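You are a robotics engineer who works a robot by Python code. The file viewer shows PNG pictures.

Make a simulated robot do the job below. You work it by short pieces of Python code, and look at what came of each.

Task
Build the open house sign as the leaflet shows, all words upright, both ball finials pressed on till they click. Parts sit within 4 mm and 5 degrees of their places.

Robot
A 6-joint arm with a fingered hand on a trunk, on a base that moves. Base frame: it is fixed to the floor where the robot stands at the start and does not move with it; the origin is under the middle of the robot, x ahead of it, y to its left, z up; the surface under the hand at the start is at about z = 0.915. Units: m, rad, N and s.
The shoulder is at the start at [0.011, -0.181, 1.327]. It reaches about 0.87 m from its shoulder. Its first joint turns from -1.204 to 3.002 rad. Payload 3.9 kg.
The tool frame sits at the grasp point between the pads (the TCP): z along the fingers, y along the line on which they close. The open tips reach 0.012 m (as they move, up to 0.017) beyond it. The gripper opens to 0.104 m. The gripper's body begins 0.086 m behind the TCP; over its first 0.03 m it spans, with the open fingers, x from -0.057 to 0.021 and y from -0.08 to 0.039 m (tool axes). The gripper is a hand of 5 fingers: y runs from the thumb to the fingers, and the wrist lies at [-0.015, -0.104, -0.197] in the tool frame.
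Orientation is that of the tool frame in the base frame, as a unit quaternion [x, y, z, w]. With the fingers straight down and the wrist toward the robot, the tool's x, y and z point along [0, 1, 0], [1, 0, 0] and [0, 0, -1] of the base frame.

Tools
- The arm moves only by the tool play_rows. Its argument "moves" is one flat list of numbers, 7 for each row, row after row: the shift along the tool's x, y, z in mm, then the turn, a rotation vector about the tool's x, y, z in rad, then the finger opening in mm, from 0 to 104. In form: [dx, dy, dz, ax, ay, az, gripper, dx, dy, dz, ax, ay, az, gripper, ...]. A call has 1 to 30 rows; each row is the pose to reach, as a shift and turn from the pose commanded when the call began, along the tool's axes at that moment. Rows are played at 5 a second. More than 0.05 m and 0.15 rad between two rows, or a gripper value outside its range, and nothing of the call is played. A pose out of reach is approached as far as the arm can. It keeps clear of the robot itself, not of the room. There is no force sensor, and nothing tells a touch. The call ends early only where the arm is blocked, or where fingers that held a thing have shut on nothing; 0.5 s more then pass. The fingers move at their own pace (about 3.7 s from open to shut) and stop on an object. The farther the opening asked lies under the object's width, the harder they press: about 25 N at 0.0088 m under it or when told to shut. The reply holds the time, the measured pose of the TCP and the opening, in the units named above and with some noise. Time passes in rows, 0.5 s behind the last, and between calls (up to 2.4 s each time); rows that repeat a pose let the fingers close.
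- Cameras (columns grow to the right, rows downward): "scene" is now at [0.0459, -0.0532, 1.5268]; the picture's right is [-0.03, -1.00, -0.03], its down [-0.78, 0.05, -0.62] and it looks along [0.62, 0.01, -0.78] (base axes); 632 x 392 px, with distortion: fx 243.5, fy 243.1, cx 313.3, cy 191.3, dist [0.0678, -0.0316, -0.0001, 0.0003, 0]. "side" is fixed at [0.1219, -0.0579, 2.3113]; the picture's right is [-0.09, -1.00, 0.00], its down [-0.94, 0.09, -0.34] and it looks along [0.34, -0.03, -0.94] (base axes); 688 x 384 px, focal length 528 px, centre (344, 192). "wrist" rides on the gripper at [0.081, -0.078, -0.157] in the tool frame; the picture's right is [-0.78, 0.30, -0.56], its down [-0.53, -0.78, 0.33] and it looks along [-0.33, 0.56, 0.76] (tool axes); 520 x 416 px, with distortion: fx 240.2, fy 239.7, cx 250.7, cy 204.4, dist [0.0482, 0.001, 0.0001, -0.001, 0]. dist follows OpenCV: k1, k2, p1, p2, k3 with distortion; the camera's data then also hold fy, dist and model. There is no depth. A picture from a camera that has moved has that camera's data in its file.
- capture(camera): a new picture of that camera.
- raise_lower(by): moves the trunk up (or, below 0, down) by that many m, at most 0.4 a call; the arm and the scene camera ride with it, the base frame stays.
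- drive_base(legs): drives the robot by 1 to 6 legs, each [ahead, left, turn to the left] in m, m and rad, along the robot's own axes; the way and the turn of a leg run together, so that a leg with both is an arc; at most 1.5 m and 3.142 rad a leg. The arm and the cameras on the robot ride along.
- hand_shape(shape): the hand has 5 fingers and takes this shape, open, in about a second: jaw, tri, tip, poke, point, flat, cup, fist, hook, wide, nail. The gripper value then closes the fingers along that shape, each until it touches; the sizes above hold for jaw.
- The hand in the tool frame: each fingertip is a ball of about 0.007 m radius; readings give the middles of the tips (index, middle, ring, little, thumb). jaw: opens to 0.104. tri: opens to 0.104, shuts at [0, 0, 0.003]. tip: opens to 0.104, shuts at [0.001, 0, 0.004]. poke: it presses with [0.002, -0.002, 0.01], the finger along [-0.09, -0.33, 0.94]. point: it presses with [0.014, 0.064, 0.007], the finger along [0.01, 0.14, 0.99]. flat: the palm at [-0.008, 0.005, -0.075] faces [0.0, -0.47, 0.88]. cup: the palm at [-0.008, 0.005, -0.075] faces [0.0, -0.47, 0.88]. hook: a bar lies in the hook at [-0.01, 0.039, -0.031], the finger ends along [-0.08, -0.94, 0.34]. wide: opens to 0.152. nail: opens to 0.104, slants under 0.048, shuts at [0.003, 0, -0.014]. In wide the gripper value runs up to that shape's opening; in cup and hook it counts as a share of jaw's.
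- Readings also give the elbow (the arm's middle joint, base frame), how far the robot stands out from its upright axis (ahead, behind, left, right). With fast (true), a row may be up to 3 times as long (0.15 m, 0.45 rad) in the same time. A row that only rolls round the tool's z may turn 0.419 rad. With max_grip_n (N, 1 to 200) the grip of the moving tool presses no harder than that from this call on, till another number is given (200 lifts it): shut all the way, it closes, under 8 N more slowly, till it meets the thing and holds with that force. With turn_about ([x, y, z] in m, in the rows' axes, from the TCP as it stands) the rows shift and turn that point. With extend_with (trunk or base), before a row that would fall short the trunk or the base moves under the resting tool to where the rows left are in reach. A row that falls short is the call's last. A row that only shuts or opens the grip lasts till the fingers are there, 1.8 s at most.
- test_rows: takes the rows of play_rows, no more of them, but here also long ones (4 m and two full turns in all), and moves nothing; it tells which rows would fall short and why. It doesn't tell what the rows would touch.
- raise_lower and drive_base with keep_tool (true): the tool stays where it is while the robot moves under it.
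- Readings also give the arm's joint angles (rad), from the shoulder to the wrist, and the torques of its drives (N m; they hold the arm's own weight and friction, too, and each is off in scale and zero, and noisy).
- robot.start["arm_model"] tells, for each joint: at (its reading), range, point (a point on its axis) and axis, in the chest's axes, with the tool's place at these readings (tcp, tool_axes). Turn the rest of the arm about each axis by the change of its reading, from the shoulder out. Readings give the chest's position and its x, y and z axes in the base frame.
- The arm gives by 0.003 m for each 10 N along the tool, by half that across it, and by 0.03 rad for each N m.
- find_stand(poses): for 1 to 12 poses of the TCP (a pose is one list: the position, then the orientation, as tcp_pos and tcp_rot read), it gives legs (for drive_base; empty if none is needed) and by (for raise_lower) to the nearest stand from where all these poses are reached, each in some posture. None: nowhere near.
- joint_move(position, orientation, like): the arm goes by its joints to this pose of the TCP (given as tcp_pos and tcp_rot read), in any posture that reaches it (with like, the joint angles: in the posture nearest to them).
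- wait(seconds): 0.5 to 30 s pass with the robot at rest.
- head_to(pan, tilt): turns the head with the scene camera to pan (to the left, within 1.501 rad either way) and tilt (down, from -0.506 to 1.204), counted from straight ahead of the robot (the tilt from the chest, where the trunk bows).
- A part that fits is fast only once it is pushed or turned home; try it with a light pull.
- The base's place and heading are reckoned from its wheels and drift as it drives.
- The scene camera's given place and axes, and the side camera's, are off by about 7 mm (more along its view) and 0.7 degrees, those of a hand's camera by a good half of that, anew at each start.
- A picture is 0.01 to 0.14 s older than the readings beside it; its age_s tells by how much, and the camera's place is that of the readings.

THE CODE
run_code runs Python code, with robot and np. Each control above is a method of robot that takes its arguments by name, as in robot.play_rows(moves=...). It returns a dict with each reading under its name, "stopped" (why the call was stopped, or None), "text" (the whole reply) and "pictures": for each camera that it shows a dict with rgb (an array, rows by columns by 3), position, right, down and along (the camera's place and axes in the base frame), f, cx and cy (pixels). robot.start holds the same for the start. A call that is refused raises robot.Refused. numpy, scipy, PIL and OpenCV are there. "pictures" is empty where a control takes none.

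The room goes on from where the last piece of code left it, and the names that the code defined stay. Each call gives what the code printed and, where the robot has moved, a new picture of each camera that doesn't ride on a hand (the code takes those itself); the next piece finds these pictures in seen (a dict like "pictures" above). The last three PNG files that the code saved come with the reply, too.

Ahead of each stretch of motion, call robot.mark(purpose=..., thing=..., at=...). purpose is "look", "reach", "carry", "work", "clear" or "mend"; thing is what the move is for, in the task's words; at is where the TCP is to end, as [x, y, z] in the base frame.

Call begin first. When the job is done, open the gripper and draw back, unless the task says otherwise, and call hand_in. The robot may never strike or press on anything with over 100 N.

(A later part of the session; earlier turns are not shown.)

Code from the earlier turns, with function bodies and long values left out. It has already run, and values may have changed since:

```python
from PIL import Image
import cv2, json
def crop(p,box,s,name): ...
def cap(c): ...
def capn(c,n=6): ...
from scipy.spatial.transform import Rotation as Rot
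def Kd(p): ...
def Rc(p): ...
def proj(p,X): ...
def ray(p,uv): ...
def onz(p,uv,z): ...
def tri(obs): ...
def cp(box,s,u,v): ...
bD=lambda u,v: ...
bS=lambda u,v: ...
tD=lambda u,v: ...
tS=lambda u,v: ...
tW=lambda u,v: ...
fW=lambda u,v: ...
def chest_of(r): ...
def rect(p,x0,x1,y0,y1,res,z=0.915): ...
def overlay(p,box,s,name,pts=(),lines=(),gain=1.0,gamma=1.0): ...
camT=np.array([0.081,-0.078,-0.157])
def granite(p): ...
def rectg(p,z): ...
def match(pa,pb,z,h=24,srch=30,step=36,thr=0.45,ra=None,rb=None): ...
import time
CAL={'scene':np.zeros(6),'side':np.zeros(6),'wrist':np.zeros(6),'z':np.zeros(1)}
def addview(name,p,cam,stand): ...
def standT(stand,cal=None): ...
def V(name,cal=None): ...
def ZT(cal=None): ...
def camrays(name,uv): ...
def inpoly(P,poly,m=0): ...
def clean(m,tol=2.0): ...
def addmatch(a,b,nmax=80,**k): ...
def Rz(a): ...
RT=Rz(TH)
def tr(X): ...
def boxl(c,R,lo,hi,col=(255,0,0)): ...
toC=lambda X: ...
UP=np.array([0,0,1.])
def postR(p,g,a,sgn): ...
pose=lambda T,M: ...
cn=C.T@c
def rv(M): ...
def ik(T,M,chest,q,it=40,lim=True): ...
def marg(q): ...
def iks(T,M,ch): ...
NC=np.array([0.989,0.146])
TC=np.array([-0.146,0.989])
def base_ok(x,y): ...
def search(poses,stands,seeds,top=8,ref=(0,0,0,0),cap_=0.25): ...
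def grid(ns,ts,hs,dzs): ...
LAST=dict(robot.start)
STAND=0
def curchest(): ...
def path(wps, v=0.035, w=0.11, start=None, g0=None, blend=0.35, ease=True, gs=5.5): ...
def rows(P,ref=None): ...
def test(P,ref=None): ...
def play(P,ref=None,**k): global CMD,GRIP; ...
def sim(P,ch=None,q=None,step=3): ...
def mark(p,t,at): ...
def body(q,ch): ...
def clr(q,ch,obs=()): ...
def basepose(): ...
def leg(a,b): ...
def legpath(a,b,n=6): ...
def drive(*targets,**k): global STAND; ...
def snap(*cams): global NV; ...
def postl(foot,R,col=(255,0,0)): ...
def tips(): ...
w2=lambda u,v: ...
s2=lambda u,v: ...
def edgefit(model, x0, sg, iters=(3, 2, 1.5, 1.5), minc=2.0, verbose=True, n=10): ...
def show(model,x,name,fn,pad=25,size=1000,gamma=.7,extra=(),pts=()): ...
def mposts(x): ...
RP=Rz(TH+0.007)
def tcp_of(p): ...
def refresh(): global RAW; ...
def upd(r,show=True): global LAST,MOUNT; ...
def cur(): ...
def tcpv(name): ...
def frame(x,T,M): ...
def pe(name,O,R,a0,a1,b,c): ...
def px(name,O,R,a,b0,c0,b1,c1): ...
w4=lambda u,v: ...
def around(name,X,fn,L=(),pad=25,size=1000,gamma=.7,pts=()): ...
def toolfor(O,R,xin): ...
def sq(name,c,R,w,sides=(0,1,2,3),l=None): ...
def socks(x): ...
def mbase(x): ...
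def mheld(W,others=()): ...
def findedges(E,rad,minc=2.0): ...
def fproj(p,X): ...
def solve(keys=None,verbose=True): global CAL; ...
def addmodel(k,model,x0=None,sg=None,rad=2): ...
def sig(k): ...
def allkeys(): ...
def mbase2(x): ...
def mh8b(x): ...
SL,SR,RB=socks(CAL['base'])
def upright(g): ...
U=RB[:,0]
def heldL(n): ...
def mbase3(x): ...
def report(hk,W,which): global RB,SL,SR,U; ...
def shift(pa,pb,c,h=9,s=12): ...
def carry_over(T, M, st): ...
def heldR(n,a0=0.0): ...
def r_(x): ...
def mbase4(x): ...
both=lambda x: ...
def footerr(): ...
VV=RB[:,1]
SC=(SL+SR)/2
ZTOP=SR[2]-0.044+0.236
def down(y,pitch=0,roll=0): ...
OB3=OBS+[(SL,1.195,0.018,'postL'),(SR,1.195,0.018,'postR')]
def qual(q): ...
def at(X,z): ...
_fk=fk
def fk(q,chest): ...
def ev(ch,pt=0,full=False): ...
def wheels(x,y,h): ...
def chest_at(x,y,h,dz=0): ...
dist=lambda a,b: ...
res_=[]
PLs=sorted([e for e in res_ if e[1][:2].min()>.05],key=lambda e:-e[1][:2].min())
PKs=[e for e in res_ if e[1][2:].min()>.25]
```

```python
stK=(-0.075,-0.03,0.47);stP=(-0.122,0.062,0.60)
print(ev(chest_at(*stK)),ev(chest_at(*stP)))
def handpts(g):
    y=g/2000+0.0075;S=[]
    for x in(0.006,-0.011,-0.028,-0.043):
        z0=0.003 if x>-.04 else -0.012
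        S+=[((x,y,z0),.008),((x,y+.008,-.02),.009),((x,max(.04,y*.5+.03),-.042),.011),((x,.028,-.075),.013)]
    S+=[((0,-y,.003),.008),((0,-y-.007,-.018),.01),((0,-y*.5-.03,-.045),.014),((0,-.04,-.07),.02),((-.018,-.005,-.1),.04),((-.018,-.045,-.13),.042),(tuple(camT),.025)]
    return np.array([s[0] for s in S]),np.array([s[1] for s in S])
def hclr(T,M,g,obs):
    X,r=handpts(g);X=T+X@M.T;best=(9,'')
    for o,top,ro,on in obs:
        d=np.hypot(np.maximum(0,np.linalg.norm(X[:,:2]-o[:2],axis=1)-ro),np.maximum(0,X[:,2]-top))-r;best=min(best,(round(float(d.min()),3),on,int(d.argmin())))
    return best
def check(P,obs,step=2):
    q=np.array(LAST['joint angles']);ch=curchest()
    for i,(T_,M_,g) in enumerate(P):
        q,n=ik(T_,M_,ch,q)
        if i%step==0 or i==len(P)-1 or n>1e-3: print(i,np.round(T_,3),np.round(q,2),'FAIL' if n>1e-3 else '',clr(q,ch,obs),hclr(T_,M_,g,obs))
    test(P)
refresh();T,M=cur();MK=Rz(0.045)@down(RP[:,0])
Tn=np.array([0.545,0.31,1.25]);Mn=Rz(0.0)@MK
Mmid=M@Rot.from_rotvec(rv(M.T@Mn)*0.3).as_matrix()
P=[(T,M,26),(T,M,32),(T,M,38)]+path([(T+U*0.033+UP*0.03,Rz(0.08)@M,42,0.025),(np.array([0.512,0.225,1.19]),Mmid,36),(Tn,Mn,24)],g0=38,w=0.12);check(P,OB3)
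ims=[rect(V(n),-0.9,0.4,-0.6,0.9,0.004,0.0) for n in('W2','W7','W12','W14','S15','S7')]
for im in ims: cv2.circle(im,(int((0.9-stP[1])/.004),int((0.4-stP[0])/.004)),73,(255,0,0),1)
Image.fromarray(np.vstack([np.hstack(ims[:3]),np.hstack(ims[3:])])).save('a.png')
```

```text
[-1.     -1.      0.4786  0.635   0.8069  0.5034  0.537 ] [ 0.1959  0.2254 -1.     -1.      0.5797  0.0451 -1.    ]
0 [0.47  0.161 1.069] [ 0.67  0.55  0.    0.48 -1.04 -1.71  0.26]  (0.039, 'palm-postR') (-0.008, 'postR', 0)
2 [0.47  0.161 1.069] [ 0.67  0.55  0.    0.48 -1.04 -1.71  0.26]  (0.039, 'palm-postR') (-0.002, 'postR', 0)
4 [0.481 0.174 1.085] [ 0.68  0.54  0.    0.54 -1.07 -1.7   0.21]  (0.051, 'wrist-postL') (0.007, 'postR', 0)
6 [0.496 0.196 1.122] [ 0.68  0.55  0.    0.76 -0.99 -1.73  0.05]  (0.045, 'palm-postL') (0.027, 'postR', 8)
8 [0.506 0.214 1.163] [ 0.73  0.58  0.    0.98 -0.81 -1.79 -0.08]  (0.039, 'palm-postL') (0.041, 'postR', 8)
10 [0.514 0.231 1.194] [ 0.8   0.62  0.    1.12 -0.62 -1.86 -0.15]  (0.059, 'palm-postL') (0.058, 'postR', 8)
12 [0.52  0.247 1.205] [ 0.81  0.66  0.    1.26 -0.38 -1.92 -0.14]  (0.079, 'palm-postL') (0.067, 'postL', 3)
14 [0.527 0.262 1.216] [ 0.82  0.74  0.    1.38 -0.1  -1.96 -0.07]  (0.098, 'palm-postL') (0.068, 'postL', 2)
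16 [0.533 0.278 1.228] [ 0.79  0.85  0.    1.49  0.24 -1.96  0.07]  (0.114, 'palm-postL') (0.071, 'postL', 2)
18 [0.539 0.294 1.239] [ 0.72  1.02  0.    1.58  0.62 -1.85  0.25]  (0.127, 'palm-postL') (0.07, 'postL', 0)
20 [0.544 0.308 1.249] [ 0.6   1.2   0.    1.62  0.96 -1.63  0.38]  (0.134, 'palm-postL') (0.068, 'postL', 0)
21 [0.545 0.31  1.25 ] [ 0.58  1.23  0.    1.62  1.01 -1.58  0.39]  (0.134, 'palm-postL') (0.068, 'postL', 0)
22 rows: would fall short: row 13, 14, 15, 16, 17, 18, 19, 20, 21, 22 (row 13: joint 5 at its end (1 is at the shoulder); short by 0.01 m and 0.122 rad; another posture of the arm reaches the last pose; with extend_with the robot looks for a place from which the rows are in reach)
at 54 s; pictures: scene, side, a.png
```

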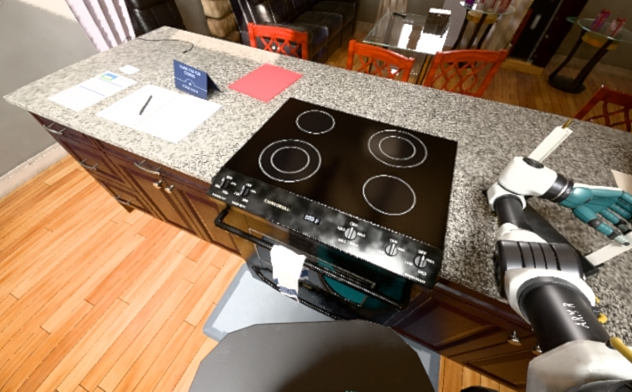

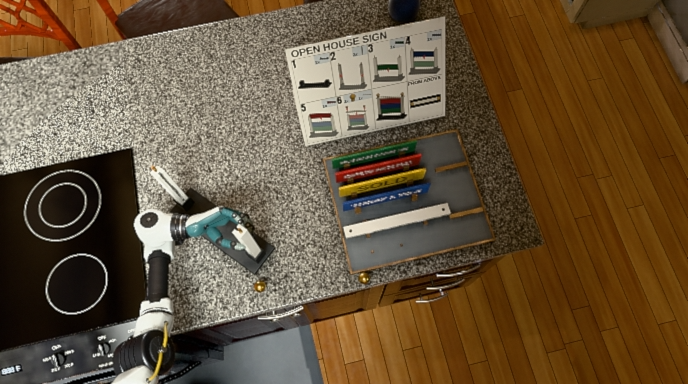

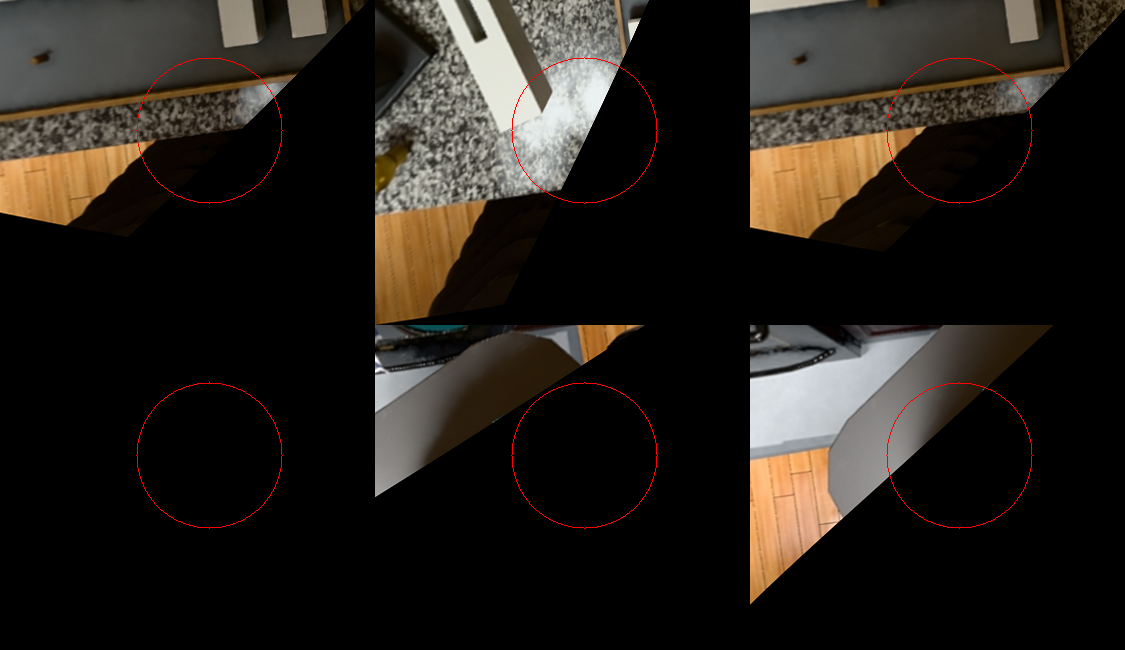

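```python
def jwps(qa,qb,ch,g0,g1,n=3):
    return [(*fk(qa+(np.array(qb)-qa)*s,ch)[:2],g0+(g1-g0)*s) for s in np.linspace(0,1,n+1)[1:]]
ch=curchest();w1=(T+U*0.033+UP*0.03,Rz(0.08)@M,42,0.025)
qa,_=ik(*w1[:2],ch,LAST['joint angles']);qm=np.array([0.68,0.6,0,1.1,-0.8,-1.72,-0.05]);qe=np.array([0.68,0.7,0,1.42,0.3,-1.62,0.05])
P=[(T,M,26),(T,M,32),(T,M,38)]+path([w1]+jwps(qa,qm,ch,42,38,1)+jwps(qm,qe,ch,38,24,3),g0=38,w=0.12);check(P,OB3)
a=basepose();Te,Me=P[-1][:2]
for b in legpath(a,stK,6):
    ch_=chest_at(*b);T_,M_,_,_=fk(qe,ch_);print(np.round(b,2),np.round(T_,3),clr(qe,ch_,OB3),hclr(T_,M_,24,OB3))
```

```text
0 [0.47  0.161 1.069] [ 0.67  0.55  0.    0.48 -1.04 -1.71  0.26]  (0.039, 'palm-postR') (-0.008, 'postR', 0)
2 [0.47  0.161 1.069] [ 0.67  0.55  0.    0.48 -1.04 -1.71  0.26]  (0.039, 'palm-postR') (-0.002, 'postR', 0)
4 [0.481 0.174 1.085] [ 0.68  0.54  0.    0.54 -1.07 -1.7   0.21]  (0.051, 'wrist-postL') (0.007, 'postR', 0)
6 [0.5   0.195 1.124] [ 0.66  0.55  0.    0.79 -1.   -1.7   0.07]  (0.044, 'palm-postL') (0.026, 'postR', 16)
8 [0.517 0.211 1.166] [ 0.67  0.59  0.    1.04 -0.84 -1.71 -0.03]  (0.039, 'palm-postL') (0.04, 'postL', 20)
10 [0.535 0.228 1.165] [ 0.68  0.61  0.    1.15 -0.64 -1.71 -0.04]  (0.035, 'palm-postL') (0.036, 'postL', 20)
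12 [0.553 0.247 1.146] [ 0.68  0.63  0.    1.22 -0.4  -1.69 -0.02]  (0.024, 'palm-postL') (0.023, 'postL', 20)
14 [0.569 0.28  1.133] [ 0.68  0.65  0.    1.29 -0.17 -1.67  0.  ]  (0.012, 'palm-postL') (0.001, 'postL', 3)
16 [0.578 0.32  1.128] [ 0.68  0.68  0.    1.36  0.06 -1.65  0.03]  (0.007, 'palm-postL') (-0.011, 'postL', 2)
18 [0.583 0.361 1.128] [ 0.68  0.7   0.    1.42  0.27 -1.63  0.05]  (0.011, 'palm-postL') (-0.011, 'postL', 10)
19 [0.584 0.366 1.128] [ 0.68  0.7   0.    1.42  0.3  -1.62  0.05]  (0.011, 'palm-postL') (-0.011, 'postL', 10)
20 rows: every row is in reach

[-0.1   0.44  0.57] [0.595 0.26  1.126] (0.033, 'palm-postL') (0.024, 'postL', 3)
[-0.09  0.35  0.55] [0.601 0.151 1.126] (0.043, 'fore-postR') (0.058, 'postR', 19)
[-0.09  0.25  0.53] [0.605 0.042 1.126] (0.051, 'cam-postR') (0.048, 'postR', 22)
[-0.08  0.16  0.51] [ 0.606 -0.066  1.126] (0.103, 'cam-postR') (0.1, 'postR', 22)
[-0.08  0.06  0.49] [ 0.638 -0.195  1.101] (0.157, 'elbow-ball2') (0.22, 'postR', 22)
[-0.07 -0.03  0.47] [ 0.634 -0.305  1.101] (0.195, 'elbow-counter') (0.306, 'ball2', 22)
at 54 s; pictures: scene, side
```

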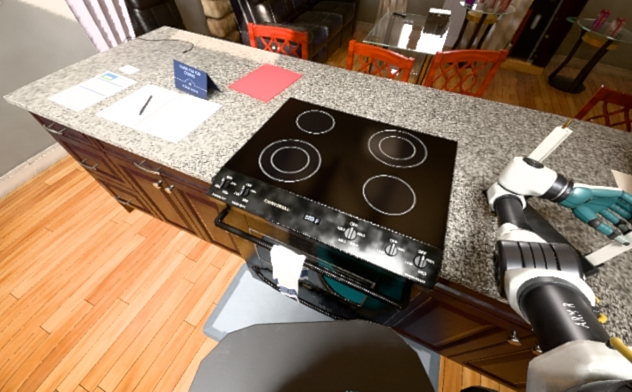

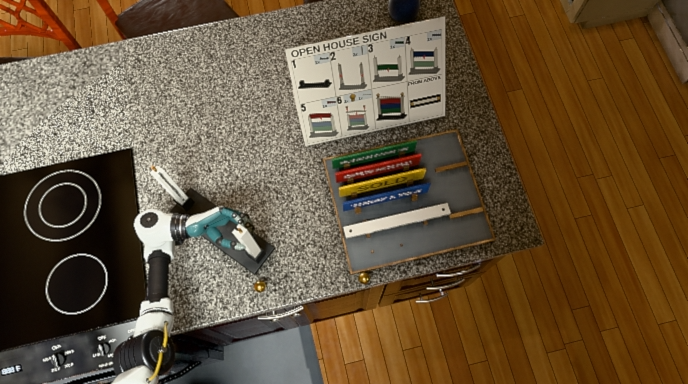

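```python
qm=np.array([0.72,0.62,0,1.17,-0.8,-1.74,-0.1]);qe=np.array([0.85,0.9,0,1.47,0.4,-1.68,0.1])
P=[(T,M,26),(T,M,32),(T,M,38)]+path([w1]+jwps(qa,qm,ch,42,38,1)+jwps(qm,qe,ch,38,24,3),g0=38,w=0.12);check(P,OB3)
for b in legpath(a,stK,8):
    ch_=chest_at(*b);T_,M_,_,_=fk(qe,ch_);print(np.round(b,2),np.round(T_,3),clr(qe,ch_,OB3),hclr(T_,M_,24,OB3),round(NC@b[:2],3))
```

```text
0 [0.47  0.161 1.069] [ 0.67  0.55  0.    0.48 -1.04 -1.71  0.26]  (0.039, 'palm-postR') (-0.008, 'postR', 0)
2 [0.47  0.161 1.069] [ 0.67  0.55  0.    0.48 -1.04 -1.71  0.26]  (0.039, 'palm-postR') (-0.002, 'postR', 0)
4 [0.481 0.175 1.086] [ 0.68  0.54  0.    0.54 -1.07 -1.7   0.21]  (0.052, 'wrist-postL') (0.007, 'postR', 0)
6 [0.5   0.196 1.136] [ 0.65  0.56  0.    0.84 -1.   -1.71  0.05]  (0.045, 'palm-postL') (0.027, 'postR', 16)
8 [0.515 0.212 1.196] [ 0.69  0.61  0.    1.1  -0.85 -1.73 -0.07]  (0.052, 'palm-postL') (0.043, 'postR', 16)
10 [0.535 0.22  1.219] [ 0.74  0.65  0.    1.21 -0.65 -1.73 -0.08]  (0.074, 'palm-postL') (0.059, 'postR', 16)
12 [0.555 0.225 1.22 ] [ 0.77  0.71  0.    1.28 -0.39 -1.72 -0.04]  (0.085, 'palm-postL') (0.074, 'postR', 16)
14 [0.573 0.242 1.23 ] [ 0.8   0.77  0.    1.34 -0.14 -1.72  0.  ]  (0.098, 'palm-postL') (0.081, 'postL', 2)
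16 [0.585 0.269 1.248] [ 0.82  0.84  0.    1.41  0.13 -1.71  0.05]  (0.116, 'palm-postL') (0.068, 'postL', 0)
18 [0.59  0.298 1.268] [ 0.85  0.89  0.    1.47  0.36 -1.69  0.09]  (0.134, 'palm-postL') (0.068, 'postL', 0)
19 [0.591 0.303 1.271] [ 0.85  0.9   0.    1.47  0.4  -1.68  0.1 ]  (0.136, 'palm-postL') (0.07, 'postL', 0)
20 rows: every row is in reach

[-0.11  0.47  0.58] [0.6   0.224 1.27 ] (0.118, 'fore0-postR') (0.114, 'postL', 0) -0.038
[-0.1   0.4   0.56] [0.604 0.142 1.27 ] (0.097, 'fore0-postR') (0.114, 'postR', 16) -0.041
[-0.09  0.32  0.55] [0.607 0.061 1.27 ] (0.112, 'fore0-postR') (0.144, 'postR', 18) -0.044
[-0.09  0.25  0.53] [ 0.608 -0.021  1.27 ] (0.156, 'fore0-postR') (0.181, 'postR', 22) -0.049
[-0.08  0.18  0.52] [ 0.609 -0.103  1.27 ] (0.216, 'fore0-postR') (0.214, 'postR', 22) -0.055
[-0.08  0.11  0.5 ] [ 0.644 -0.207  1.244] (0.209, 'elbow-ball2') (0.278, 'postR', 22) -0.062
[-0.08  0.04  0.49] [ 0.642 -0.289  1.244] (0.234, 'elbow-ball2') (0.344, 'postR', 22) -0.07
[-0.07 -0.03  0.47] [ 0.638 -0.371  1.244] (0.253, 'elbow-counter') (0.414, 'postR', 22) -0.079
at 54 s; pictures: scene, side
```

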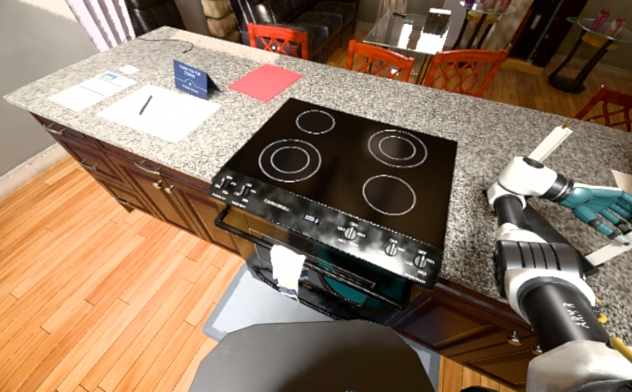

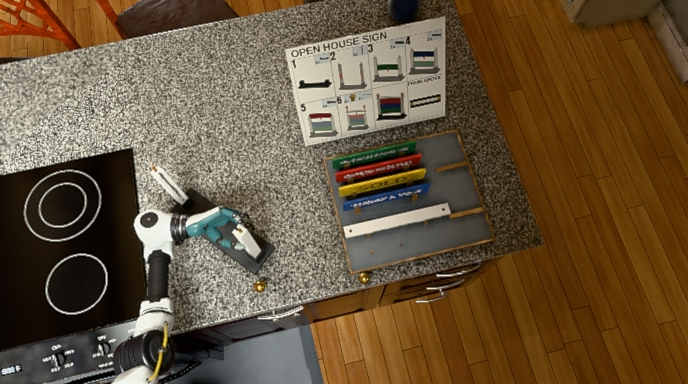

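```python
mark('clear','second post',P[-1][0]);play(P)
```

```text
t 60.5 stop None tcp [0.5922 0.3029 1.2698] w 0.0255 q [0.853, 0.892, 0.0, 1.464, 0.389, -1.684, 0.099] tau [13.24, 9.12, 0.47, 5.35, -0.84, 0.96, -0.15]
   err mm [ 1.1  0.3 -1.2] deg [-0.04  0.17 -0.41]
at 61 s; pictures: scene, side
```

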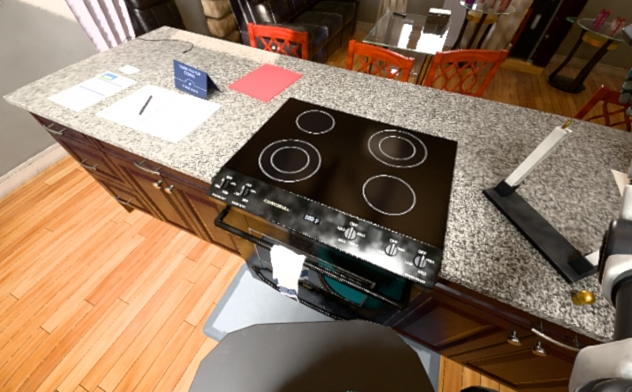

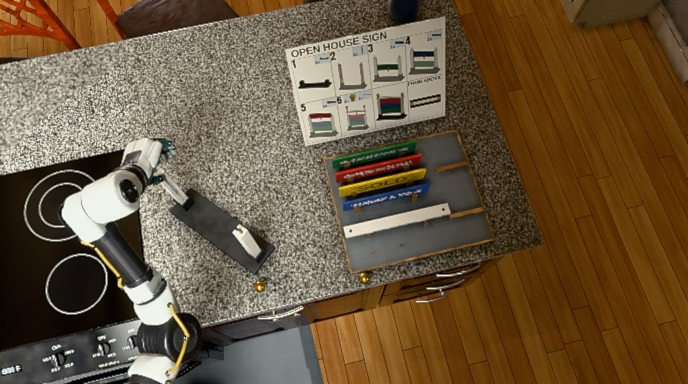

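```python
refresh();W,S,D=snap('wrist','scene','side')
L=postl(SL-UP*.044,upright(-U))+postl(SR-UP*.044,upright(U))
overlay(V(W),(0,0,520,416),2.4,'a.png',[],[],gamma=1.2)
around(W,[at(SL,ZTOP)],'b.png',[],pad=35,gamma=1.5);XX=np.vstack([l[0] for l in L]);around(D,XX,'c.png',L,gamma=1.2);
```

```text
['W19', 'S19', 'D19']
W19 (133, 181, 203, 251) 14
D19 (123, 138, 288, 286) 6
at 61 s; pictures: a.png, b.png, c.png
```

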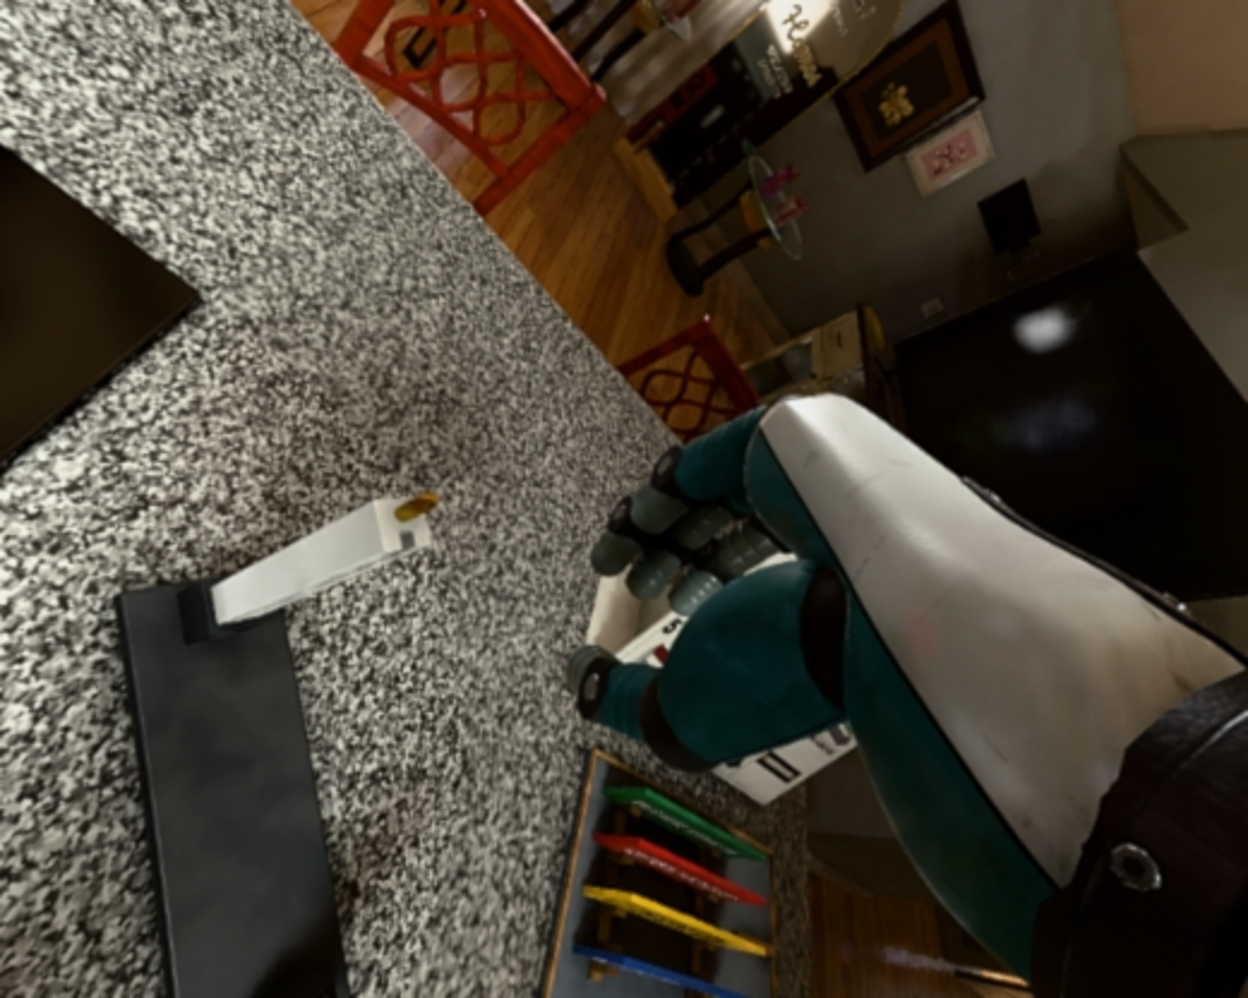

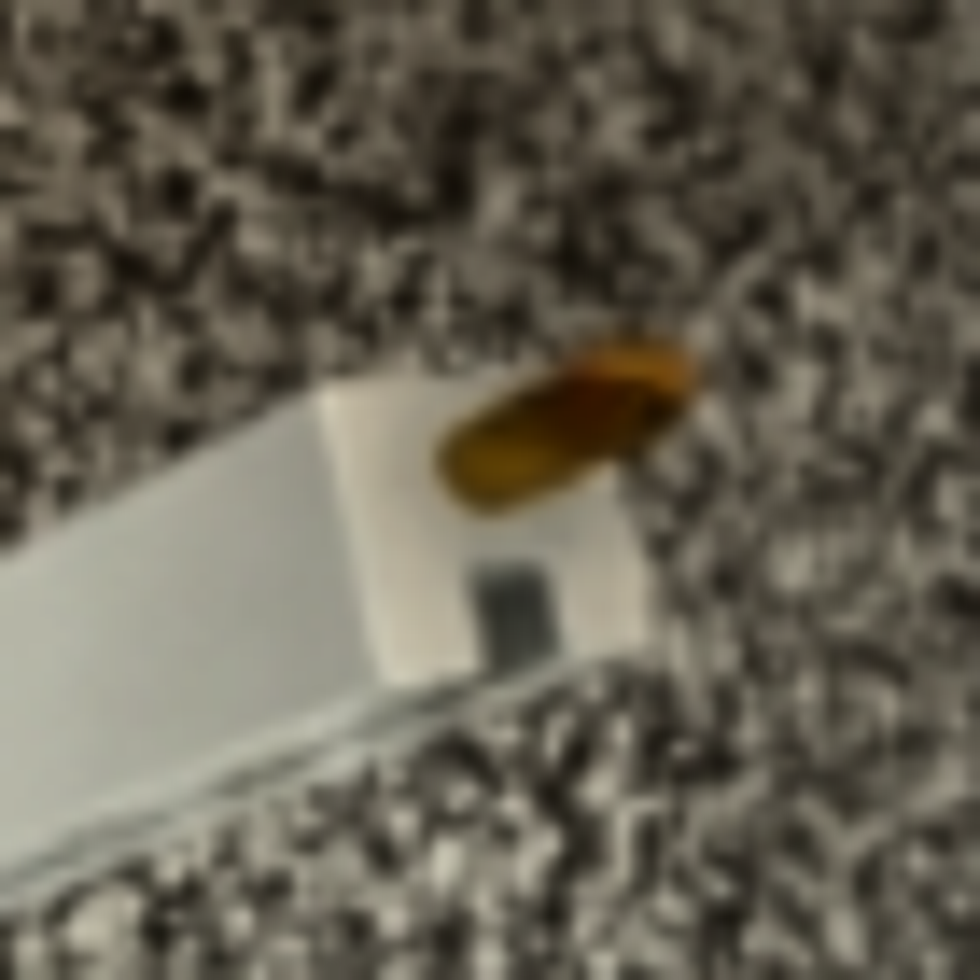

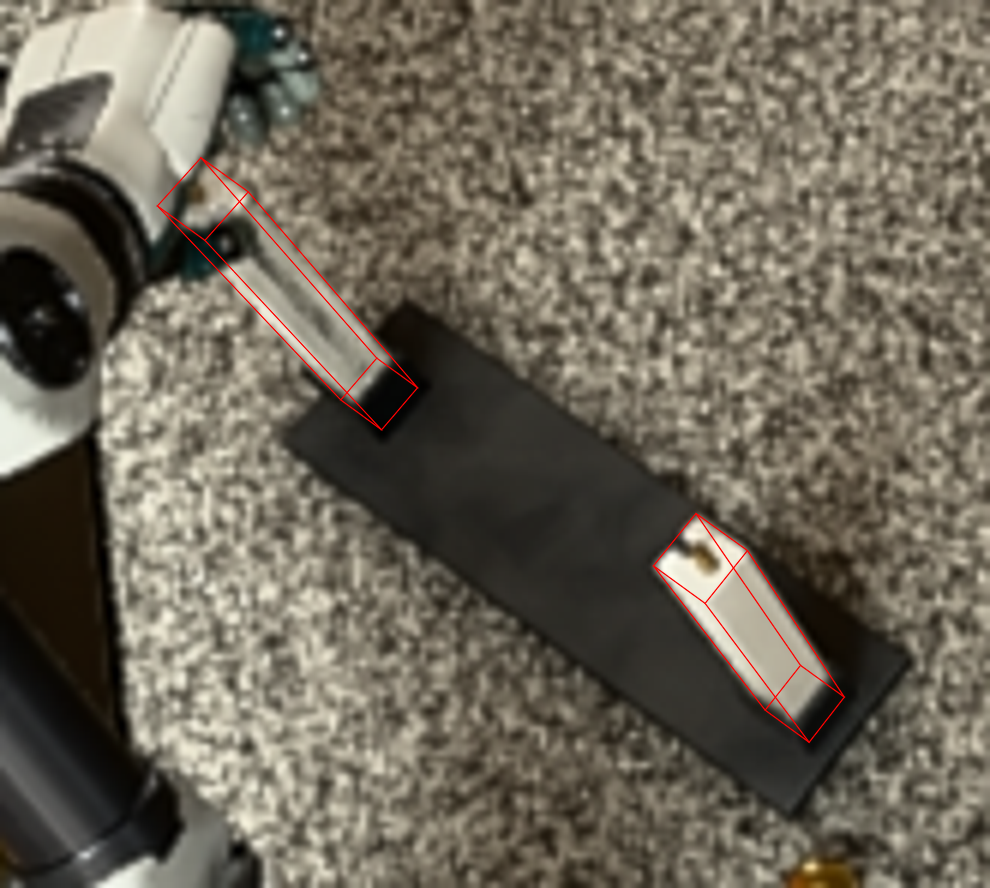

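```python
mark('reach','green board',RT@[0.686,-0.272,0.973])
drive(stK)
```

```text
t 65.5 stop None tcp [ 0.6006 -0.3709  1.2661] w 0.0255 q [0.789, 0.949, 0.0, 1.676, 0.445, -1.798, 0.208] tau [11.41, 9.24, -0.22, 4.8, -0.73, 0.95, -0.1]
base [-0.0801 -0.0393  0.4659] chest [-0.0982, -0.0569, 1.3268] [0.0048, -0.0015, 1.0]
at 65 s; pictures: scene, side
```

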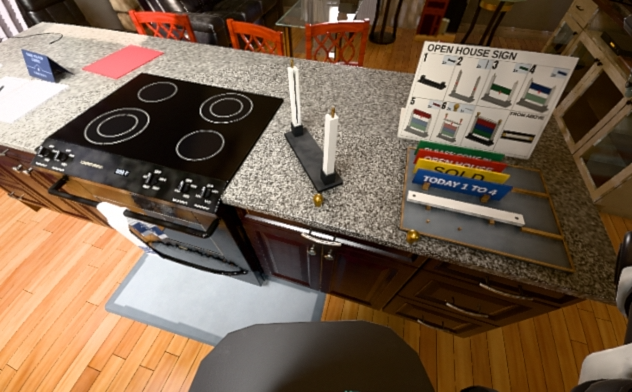

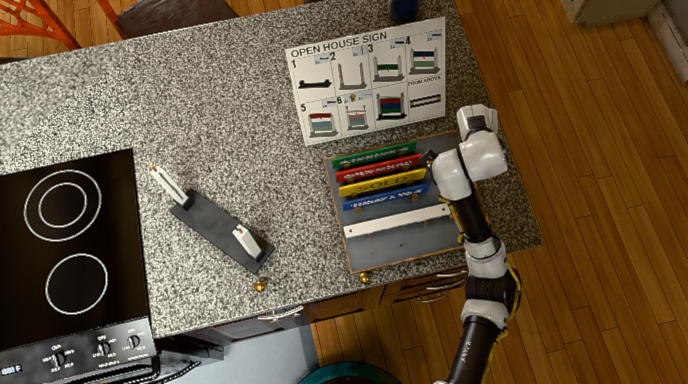

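```python
refresh();W,S,D=snap('wrist','scene','side')
addmatch('W19','D0',100,h=20,step=24,srch=12);addmatch('W19','W7',60,h=20,step=24,srch=12);addmatch('S19','D0',60)
addmatch(S,'D0',100);addmatch(W,'D0',60,h=16,step=14,srch=20)
solve(['s%d'%STAND,'v_'+W,'v_'+S,'s4','v_W19','v_S19','v_S15','v_W15','v_W16']);print(cur()[0],basepose(),wheels(*basepose()))
overlay(V(W),(0,0,520,416),2.4,'a.png',[],[],gamma=.8)
overlay(V('W1'),(55,195,230,345),6,'b.png',gamma=.8);overlay(V('W16'),(145,20,250,115),10,'c.png',gamma=.8);
```

```text
['W20', 'S20', 'D20']
W19 D0 500 shift [0.8797 0.5547] [0.6943 0.5445]
W19 W7 103 shift [0.4908 0.1427] [0.3811 0.279 ]
S19 D0 203 shift [-0.41    0.4897] [0.4014 0.4165]
S20 D0 241 shift [2.53   5.1386] [0.5763 0.5944]
W20 D0 37 shift [3.822  4.2828] [0.3361 0.2741]
S15 D0 0.39; W15 W7 0.31; W15 D0 0.29; W19 D0 0.26; W19 W7 0.26; S19 D0 0.38; S20 D0 0.46; W20 D0 0.27; 
 base S0:-0.3 S0:0.3 S0:0.3 S0:-0.8 S0:0.2 S0:0.3 S0:0.3 S0:-0.0 S1:-0.3 S1:-1.3 S1:0.2 S1:-0.6 S1:0.3 S1:-0.1 S1:0.3 S1:0.3 S7:-0.2 S7:0.2 S7:0.2 S7:-0.5 S7:0.1 S7:0.2 S7:0.2 S7:- D0:-0.4 D0:-0.0 D0:-0.2 D0:0.2 D0:0.2 D0:0.1 D0:0.0 D0:0.1 W7:0.1 W7:-0.1 W7:-0.1 W7:-0.1 S0:0.2 S7:0.3 D0:-0.7 D0:-0.0 W7:-0.0 W7:0.2 W7:-0.1 W7:-0.1 W7:0.1 W7:-0.2 W8:0.6 W8:-0.3 W8:0.3 W8:-0.2 S8:-0.1 S8:0.2 S8:0.3 S8:- S8:0.1 W8:0.1 W8:-0.2 S7:0.2 S7:0.3 S8:0.2 S8:0.1 W9:0.1 W9:-0.2 S9:0.1 S9:0.2 S9:0.3 S9:- W9:0.0 W9:-0.1 S9:0.2 S9:0.1 W16:0.3 W16:-0.1 W16:-0.1 W16:-0.1
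 h15 W15:0.2 W15:-0.1 W15:-0.2 W15:0.3 W15:0.2 D15:-0.3 D15:0.3 D15:0.1 D15:0.1
 h16 W16:0.0 W16:-0.1 W16:-0.1 W16:0.4 W16:0.3 D16:1.2 D16:-0.1 D16:0.1 D16:0.1
s5 [ 0.   4.4 10.4] +- [0.4 0.5 0.8]
v_W20 [ 0.3 -0.1 -0.1  0.3  1.   0.3] +- [0.4 0.4 0.4 1.  0.9 0.9]
v_S20 [-0.1  0.1  0.   0.3 -0.3 -0.3] +- [0.4 0.4 0.3 0.3 0.6 0.7]
s4 [-2.6  0.3  9.4] +- [0.1 0.1 0.5]
v_W19 [ 0.4  0.7 -0.8  2.   0.1  1.5] +- [0.2 0.3 0.2 0.5 0.4 0.3]
v_S19 [ 0.1 -0.1  0.2  0.5 -0.3  0.7] +- [0.3 0.3 0.4 0.4 0.4 0.5]
v_S15 [ 0.2 -0.1  0.2  0.4 -0.4  0.5] +- [0.3 0.3 0.3 0.3 0.3 0.4]
v_W15 [-0.2  0.3  0.2 -1.7  1.  -0.5] +- [0.2 0.1 0.2 0.6 0.5 0.5]
v_W16 [-0.5 -0.5 -0.3  0.7 -1.1  0.2] +- [0.2 0.2 0.3 1.  1.  0.9]
[ 0.6038 -0.3666  1.2661] [-0.0774 -0.0359  0.4674] [(array([0.0562, 0.9984]), np.float64(-0.02446666325390396)), (array([ 0.8366, -0.5479]), np.float64(-0.17363319199674992)), (array([-0.8928, -0.4505]), np.float64(-0.26597835819198495))]
at 65 s; pictures: a.png, b.png, c.png
```

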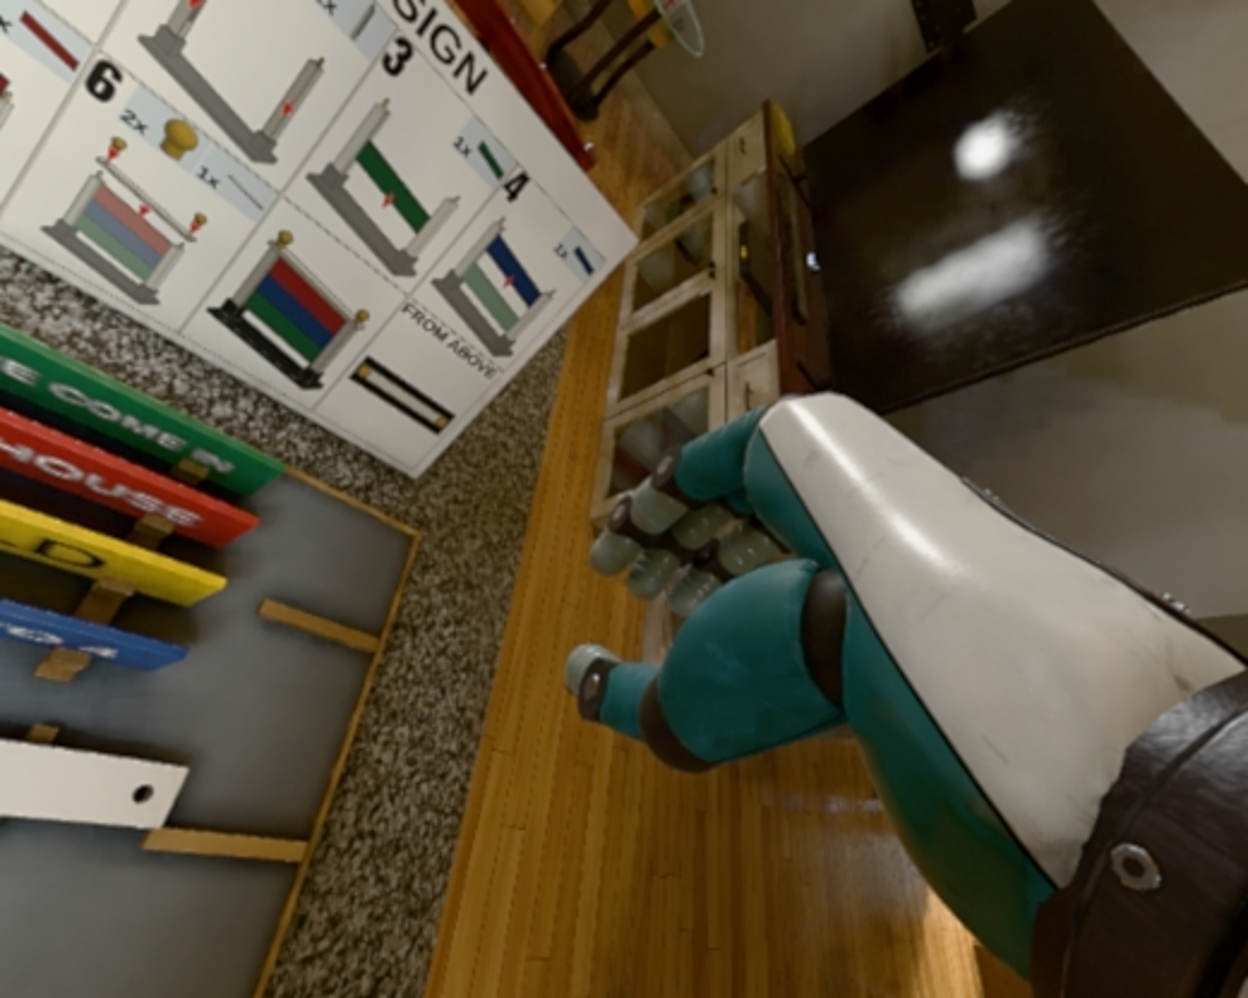

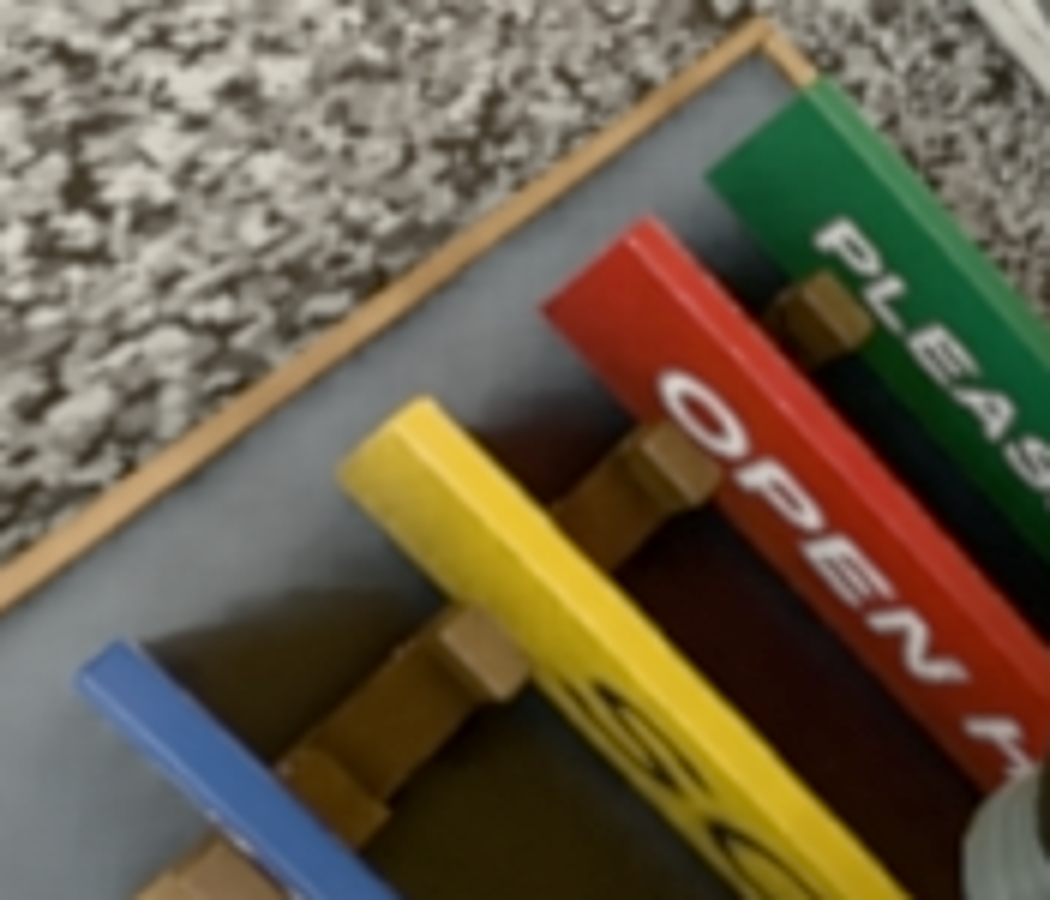

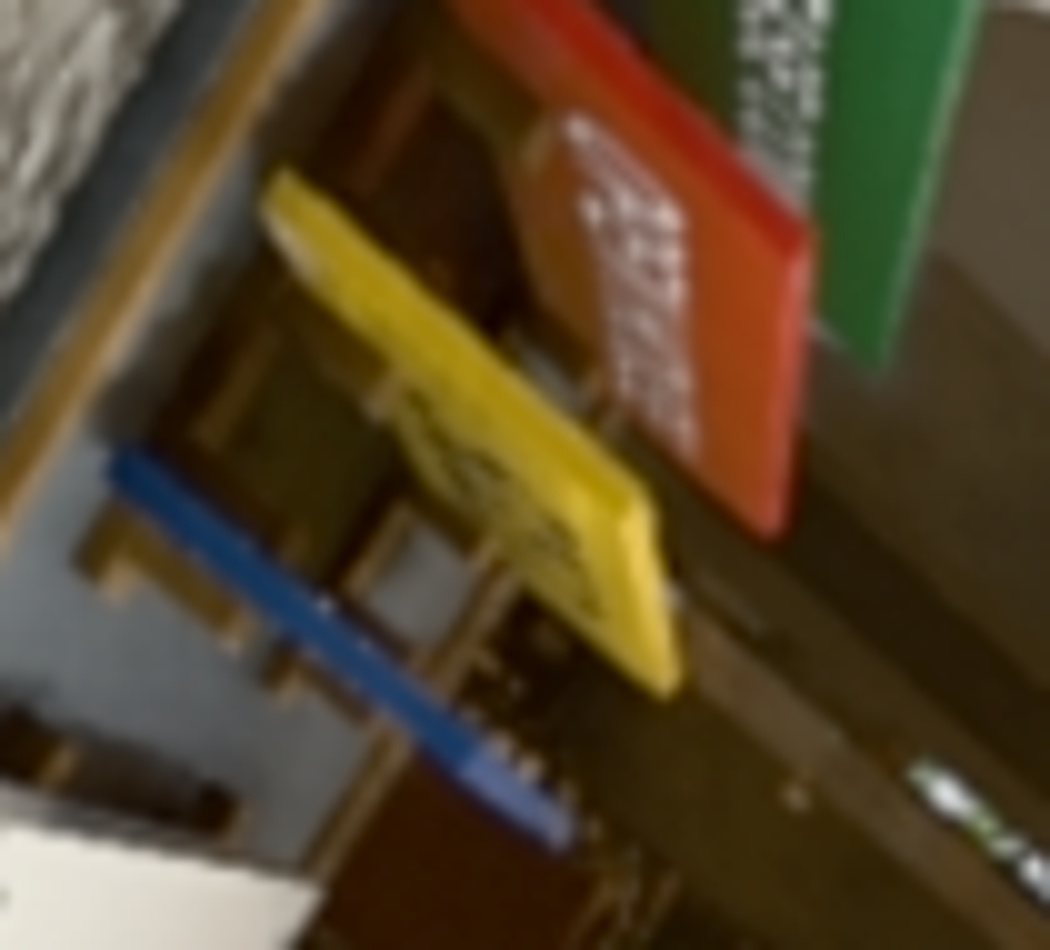

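```python
def mboards(x):
    E=[];yc,Ln,zt,H,th,yw=x[4:]
    for i in range(4): # green, red, yellow, blue
        f=lambda a,b,c:RT@np.array([x[i]+a*th/2-yw*b*Ln/2,yc+b*Ln/2,zt-c*H])
        E+=[('W1',f(1,.98,0),f(1,.4,0)),('W20',f(-1,-1,0),f(-1,-1,.85)),('W20',f(1,-1,0),f(1,-.4,0))]
        if i<3: E+=[('W1',f(-1,1,0),f(-1,1,1)),('W1',f(-1,1,1),f(-1,.75,1)),('W0',f(-1,1,0),f(-1,1,.7))]
        else: E+=[('W1',f(-1,.98,0),f(-1,.4,0)),('W16',f(-1,1,.1),f(-1,1,.95)),('W2',f(-1,-1,1),f(-1,-.75,1)),('W2',f(-1,.7,1),f(-1,1,1))]
        if i>0: E+=[('W16',f(1,1,.05),f(1,1,.55)),('W0',f(1,-1,0),f(1,1,0)),('W12',f(1,1,0),f(1,0.2,0))]
        E+=[('W15',f(1,1,.05),f(1,1,.6))]
    return E
addmodel('boards',mboards,[.685,.642,.599,.556,-.281,.242,.9875,.06,.006,.005],[.002]*4+[.002,.003,.002,.003,.001,.01],2.5)
solve(['boards'],False);addmodel('boards',mboards,rad=1.3)
def ptop(x,which):
    L,Rr,R=socks(CAL['base']);Sx=L if which=='L' else Rr;k=0 if which=='L' else 3
    top=Sx+R@[x[k],x[k+1],0.192+x[k+2]];bot=Sx-UP*0.02
    return lambda a,b,d=0:top+R@[a*.012,b*.012,0]+(bot-top)*d/0.212
def mstand(x):
    f=ptop(x,'L');g=ptop(x,'R');gw,gd=x[6]/.024,x[7]/.012
    E=[('W19',f(1,1),f(-1,1)),('W19',f(1,1),f(1,1,.18)),('W19',f(-1,-1),f(-1,-1,.18)),('W19',f(-1,-1),f(0,-1)),('W19',f(1,1),f(1,0)),('W19',f(-1,gw),f(-1+gd,gw)),('W19',f(-1,-gw),f(-1+gd,-gw)),('W19',f(-1+gd,-gw),f(-1+gd,gw))]
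    E+=[('S19',f(1,1),f(1,1,.18)),('S19',f(-1,-1),f(-1,-1,.18)),('S20',f(1,1),f(1,1,.18)),('S20',f(-1,-1),f(-1,-1,.18)),('S20',g(1,1),g(1,1,.18)),('S20',g(-1,-1),g(-1,-1,.18))]
    for D in('D19','D20'): E+=[(D,g(1,1),g(1,1,.18)),(D,g(-1,-1),g(-1,-1,.18)),(D,g(1,1),g(1,.4)),(D,g(1,-1),g(1,-.4))]
    E+=[('D20',f(1,1),f(1,1,.18)),('D20',f(-1,-1),f(-1,-1,.18))]
    return E
addmodel('stand',mstand,[0,0,0,0,0,0,.007,.0085],[.002,.002,.001]*2+[.001,.001],2.5);solve(['stand'],False);addmodel('stand',mstand,rad=1.2)
t=time.time();solve(allkeys(),False);print(time.time()-t);solve(['boards','stand']);print({k:np.round(CAL[k]*1000,1) for k in('wrist','scene','side','z','base')})
SL,SR,RB=socks(CAL['base']);U=RB[:,0];VV=RB[:,1];SC=(SL+SR)/2
show(mboards,CAL['boards'],'W1','a.png',pad=5);show(mstand,CAL['stand'],'W19','b.png',pad=8,gamma=1.2);show(mstand,CAL['stand'],'S20','c.png',pad=12,gamma=1.2);
```

```text
9.310903310775757

 boards W1:0.1 W20:-0.0 W20:-0.3 W1:-0.3 W1:0.1 W0:-0.1 W15:0.2 W1:0.1 W20:0.1 W20:-0.0 W1:-0.0 W1:-0.1 W0:0.2 W16:0.2 W0:-0.0 W12:-0.2 W15:-0.0 W1:-0.2 W20:-0.0 W20:0.0 W1:-0.1 W1:-0.1 W0:0.3 W16:-0.1 W0:0.1 W12:0.0 W15:-0.1 W1:-0.1 W20:0.1 W20:-0.1 W1:-0.1 W16:0.1 W2:-0.1 W2:1.4 W16:-0.2 W0:0.2 W12:-0.1 W15:-0.2
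 stand W19:-0.1 W19:0.1 W19:-0.1 W19:-0.2 W19:0.2 W19:-0.1 W19:0.1 W19:0.0 S19:0.1 S19:0.0 S20:0.0 S20:0.0 S20:-0.0 S20:-0.1 D19:-0.0 D19:0.1 D19:0.1 D19:0.1 D20:-0.0 D20:0.1 D20:-0.0 D20:0.1 D20:-0.0 D20:-0.1
boards [ 685.   642.   598.9  555.5 -279.8  239.7  988.6   59.7    6.2    5.1] +- [0.2 0.1 0.1 0.1 0.1 0.2 0.2 0.4 0.1 0.6]
stand [-0.9  1.1 -0.1 -0.5  0.  -0.1  6.9  8.5] +- [0.2 0.3 0.5 0.5 0.3 1.  0.4 0.3]
{'wrist': array([-2.8, -3.5,  0.1,  7.6, -6.5,  6.8]), 'scene': array([ 0.8,  1.3,  8.8,  5.1,  1.1, -0.8]), 'side': array([ 2.1,  0.9,  4.9,  0.9, -9.5,  3.1]), 'z': array([-0.8]), 'base': array([550.1, 250.1, 858.3, 251. , 975.2,  24.3,  34.1, 306.6,  89.1, 929.3])}
W1 (63, 203, 237, 375) 5
W19 (82, 199, 187, 262) 9
S20 (274, 54, 350, 180) 7
at 65 s; pictures: a.png, b.png, c.png
```

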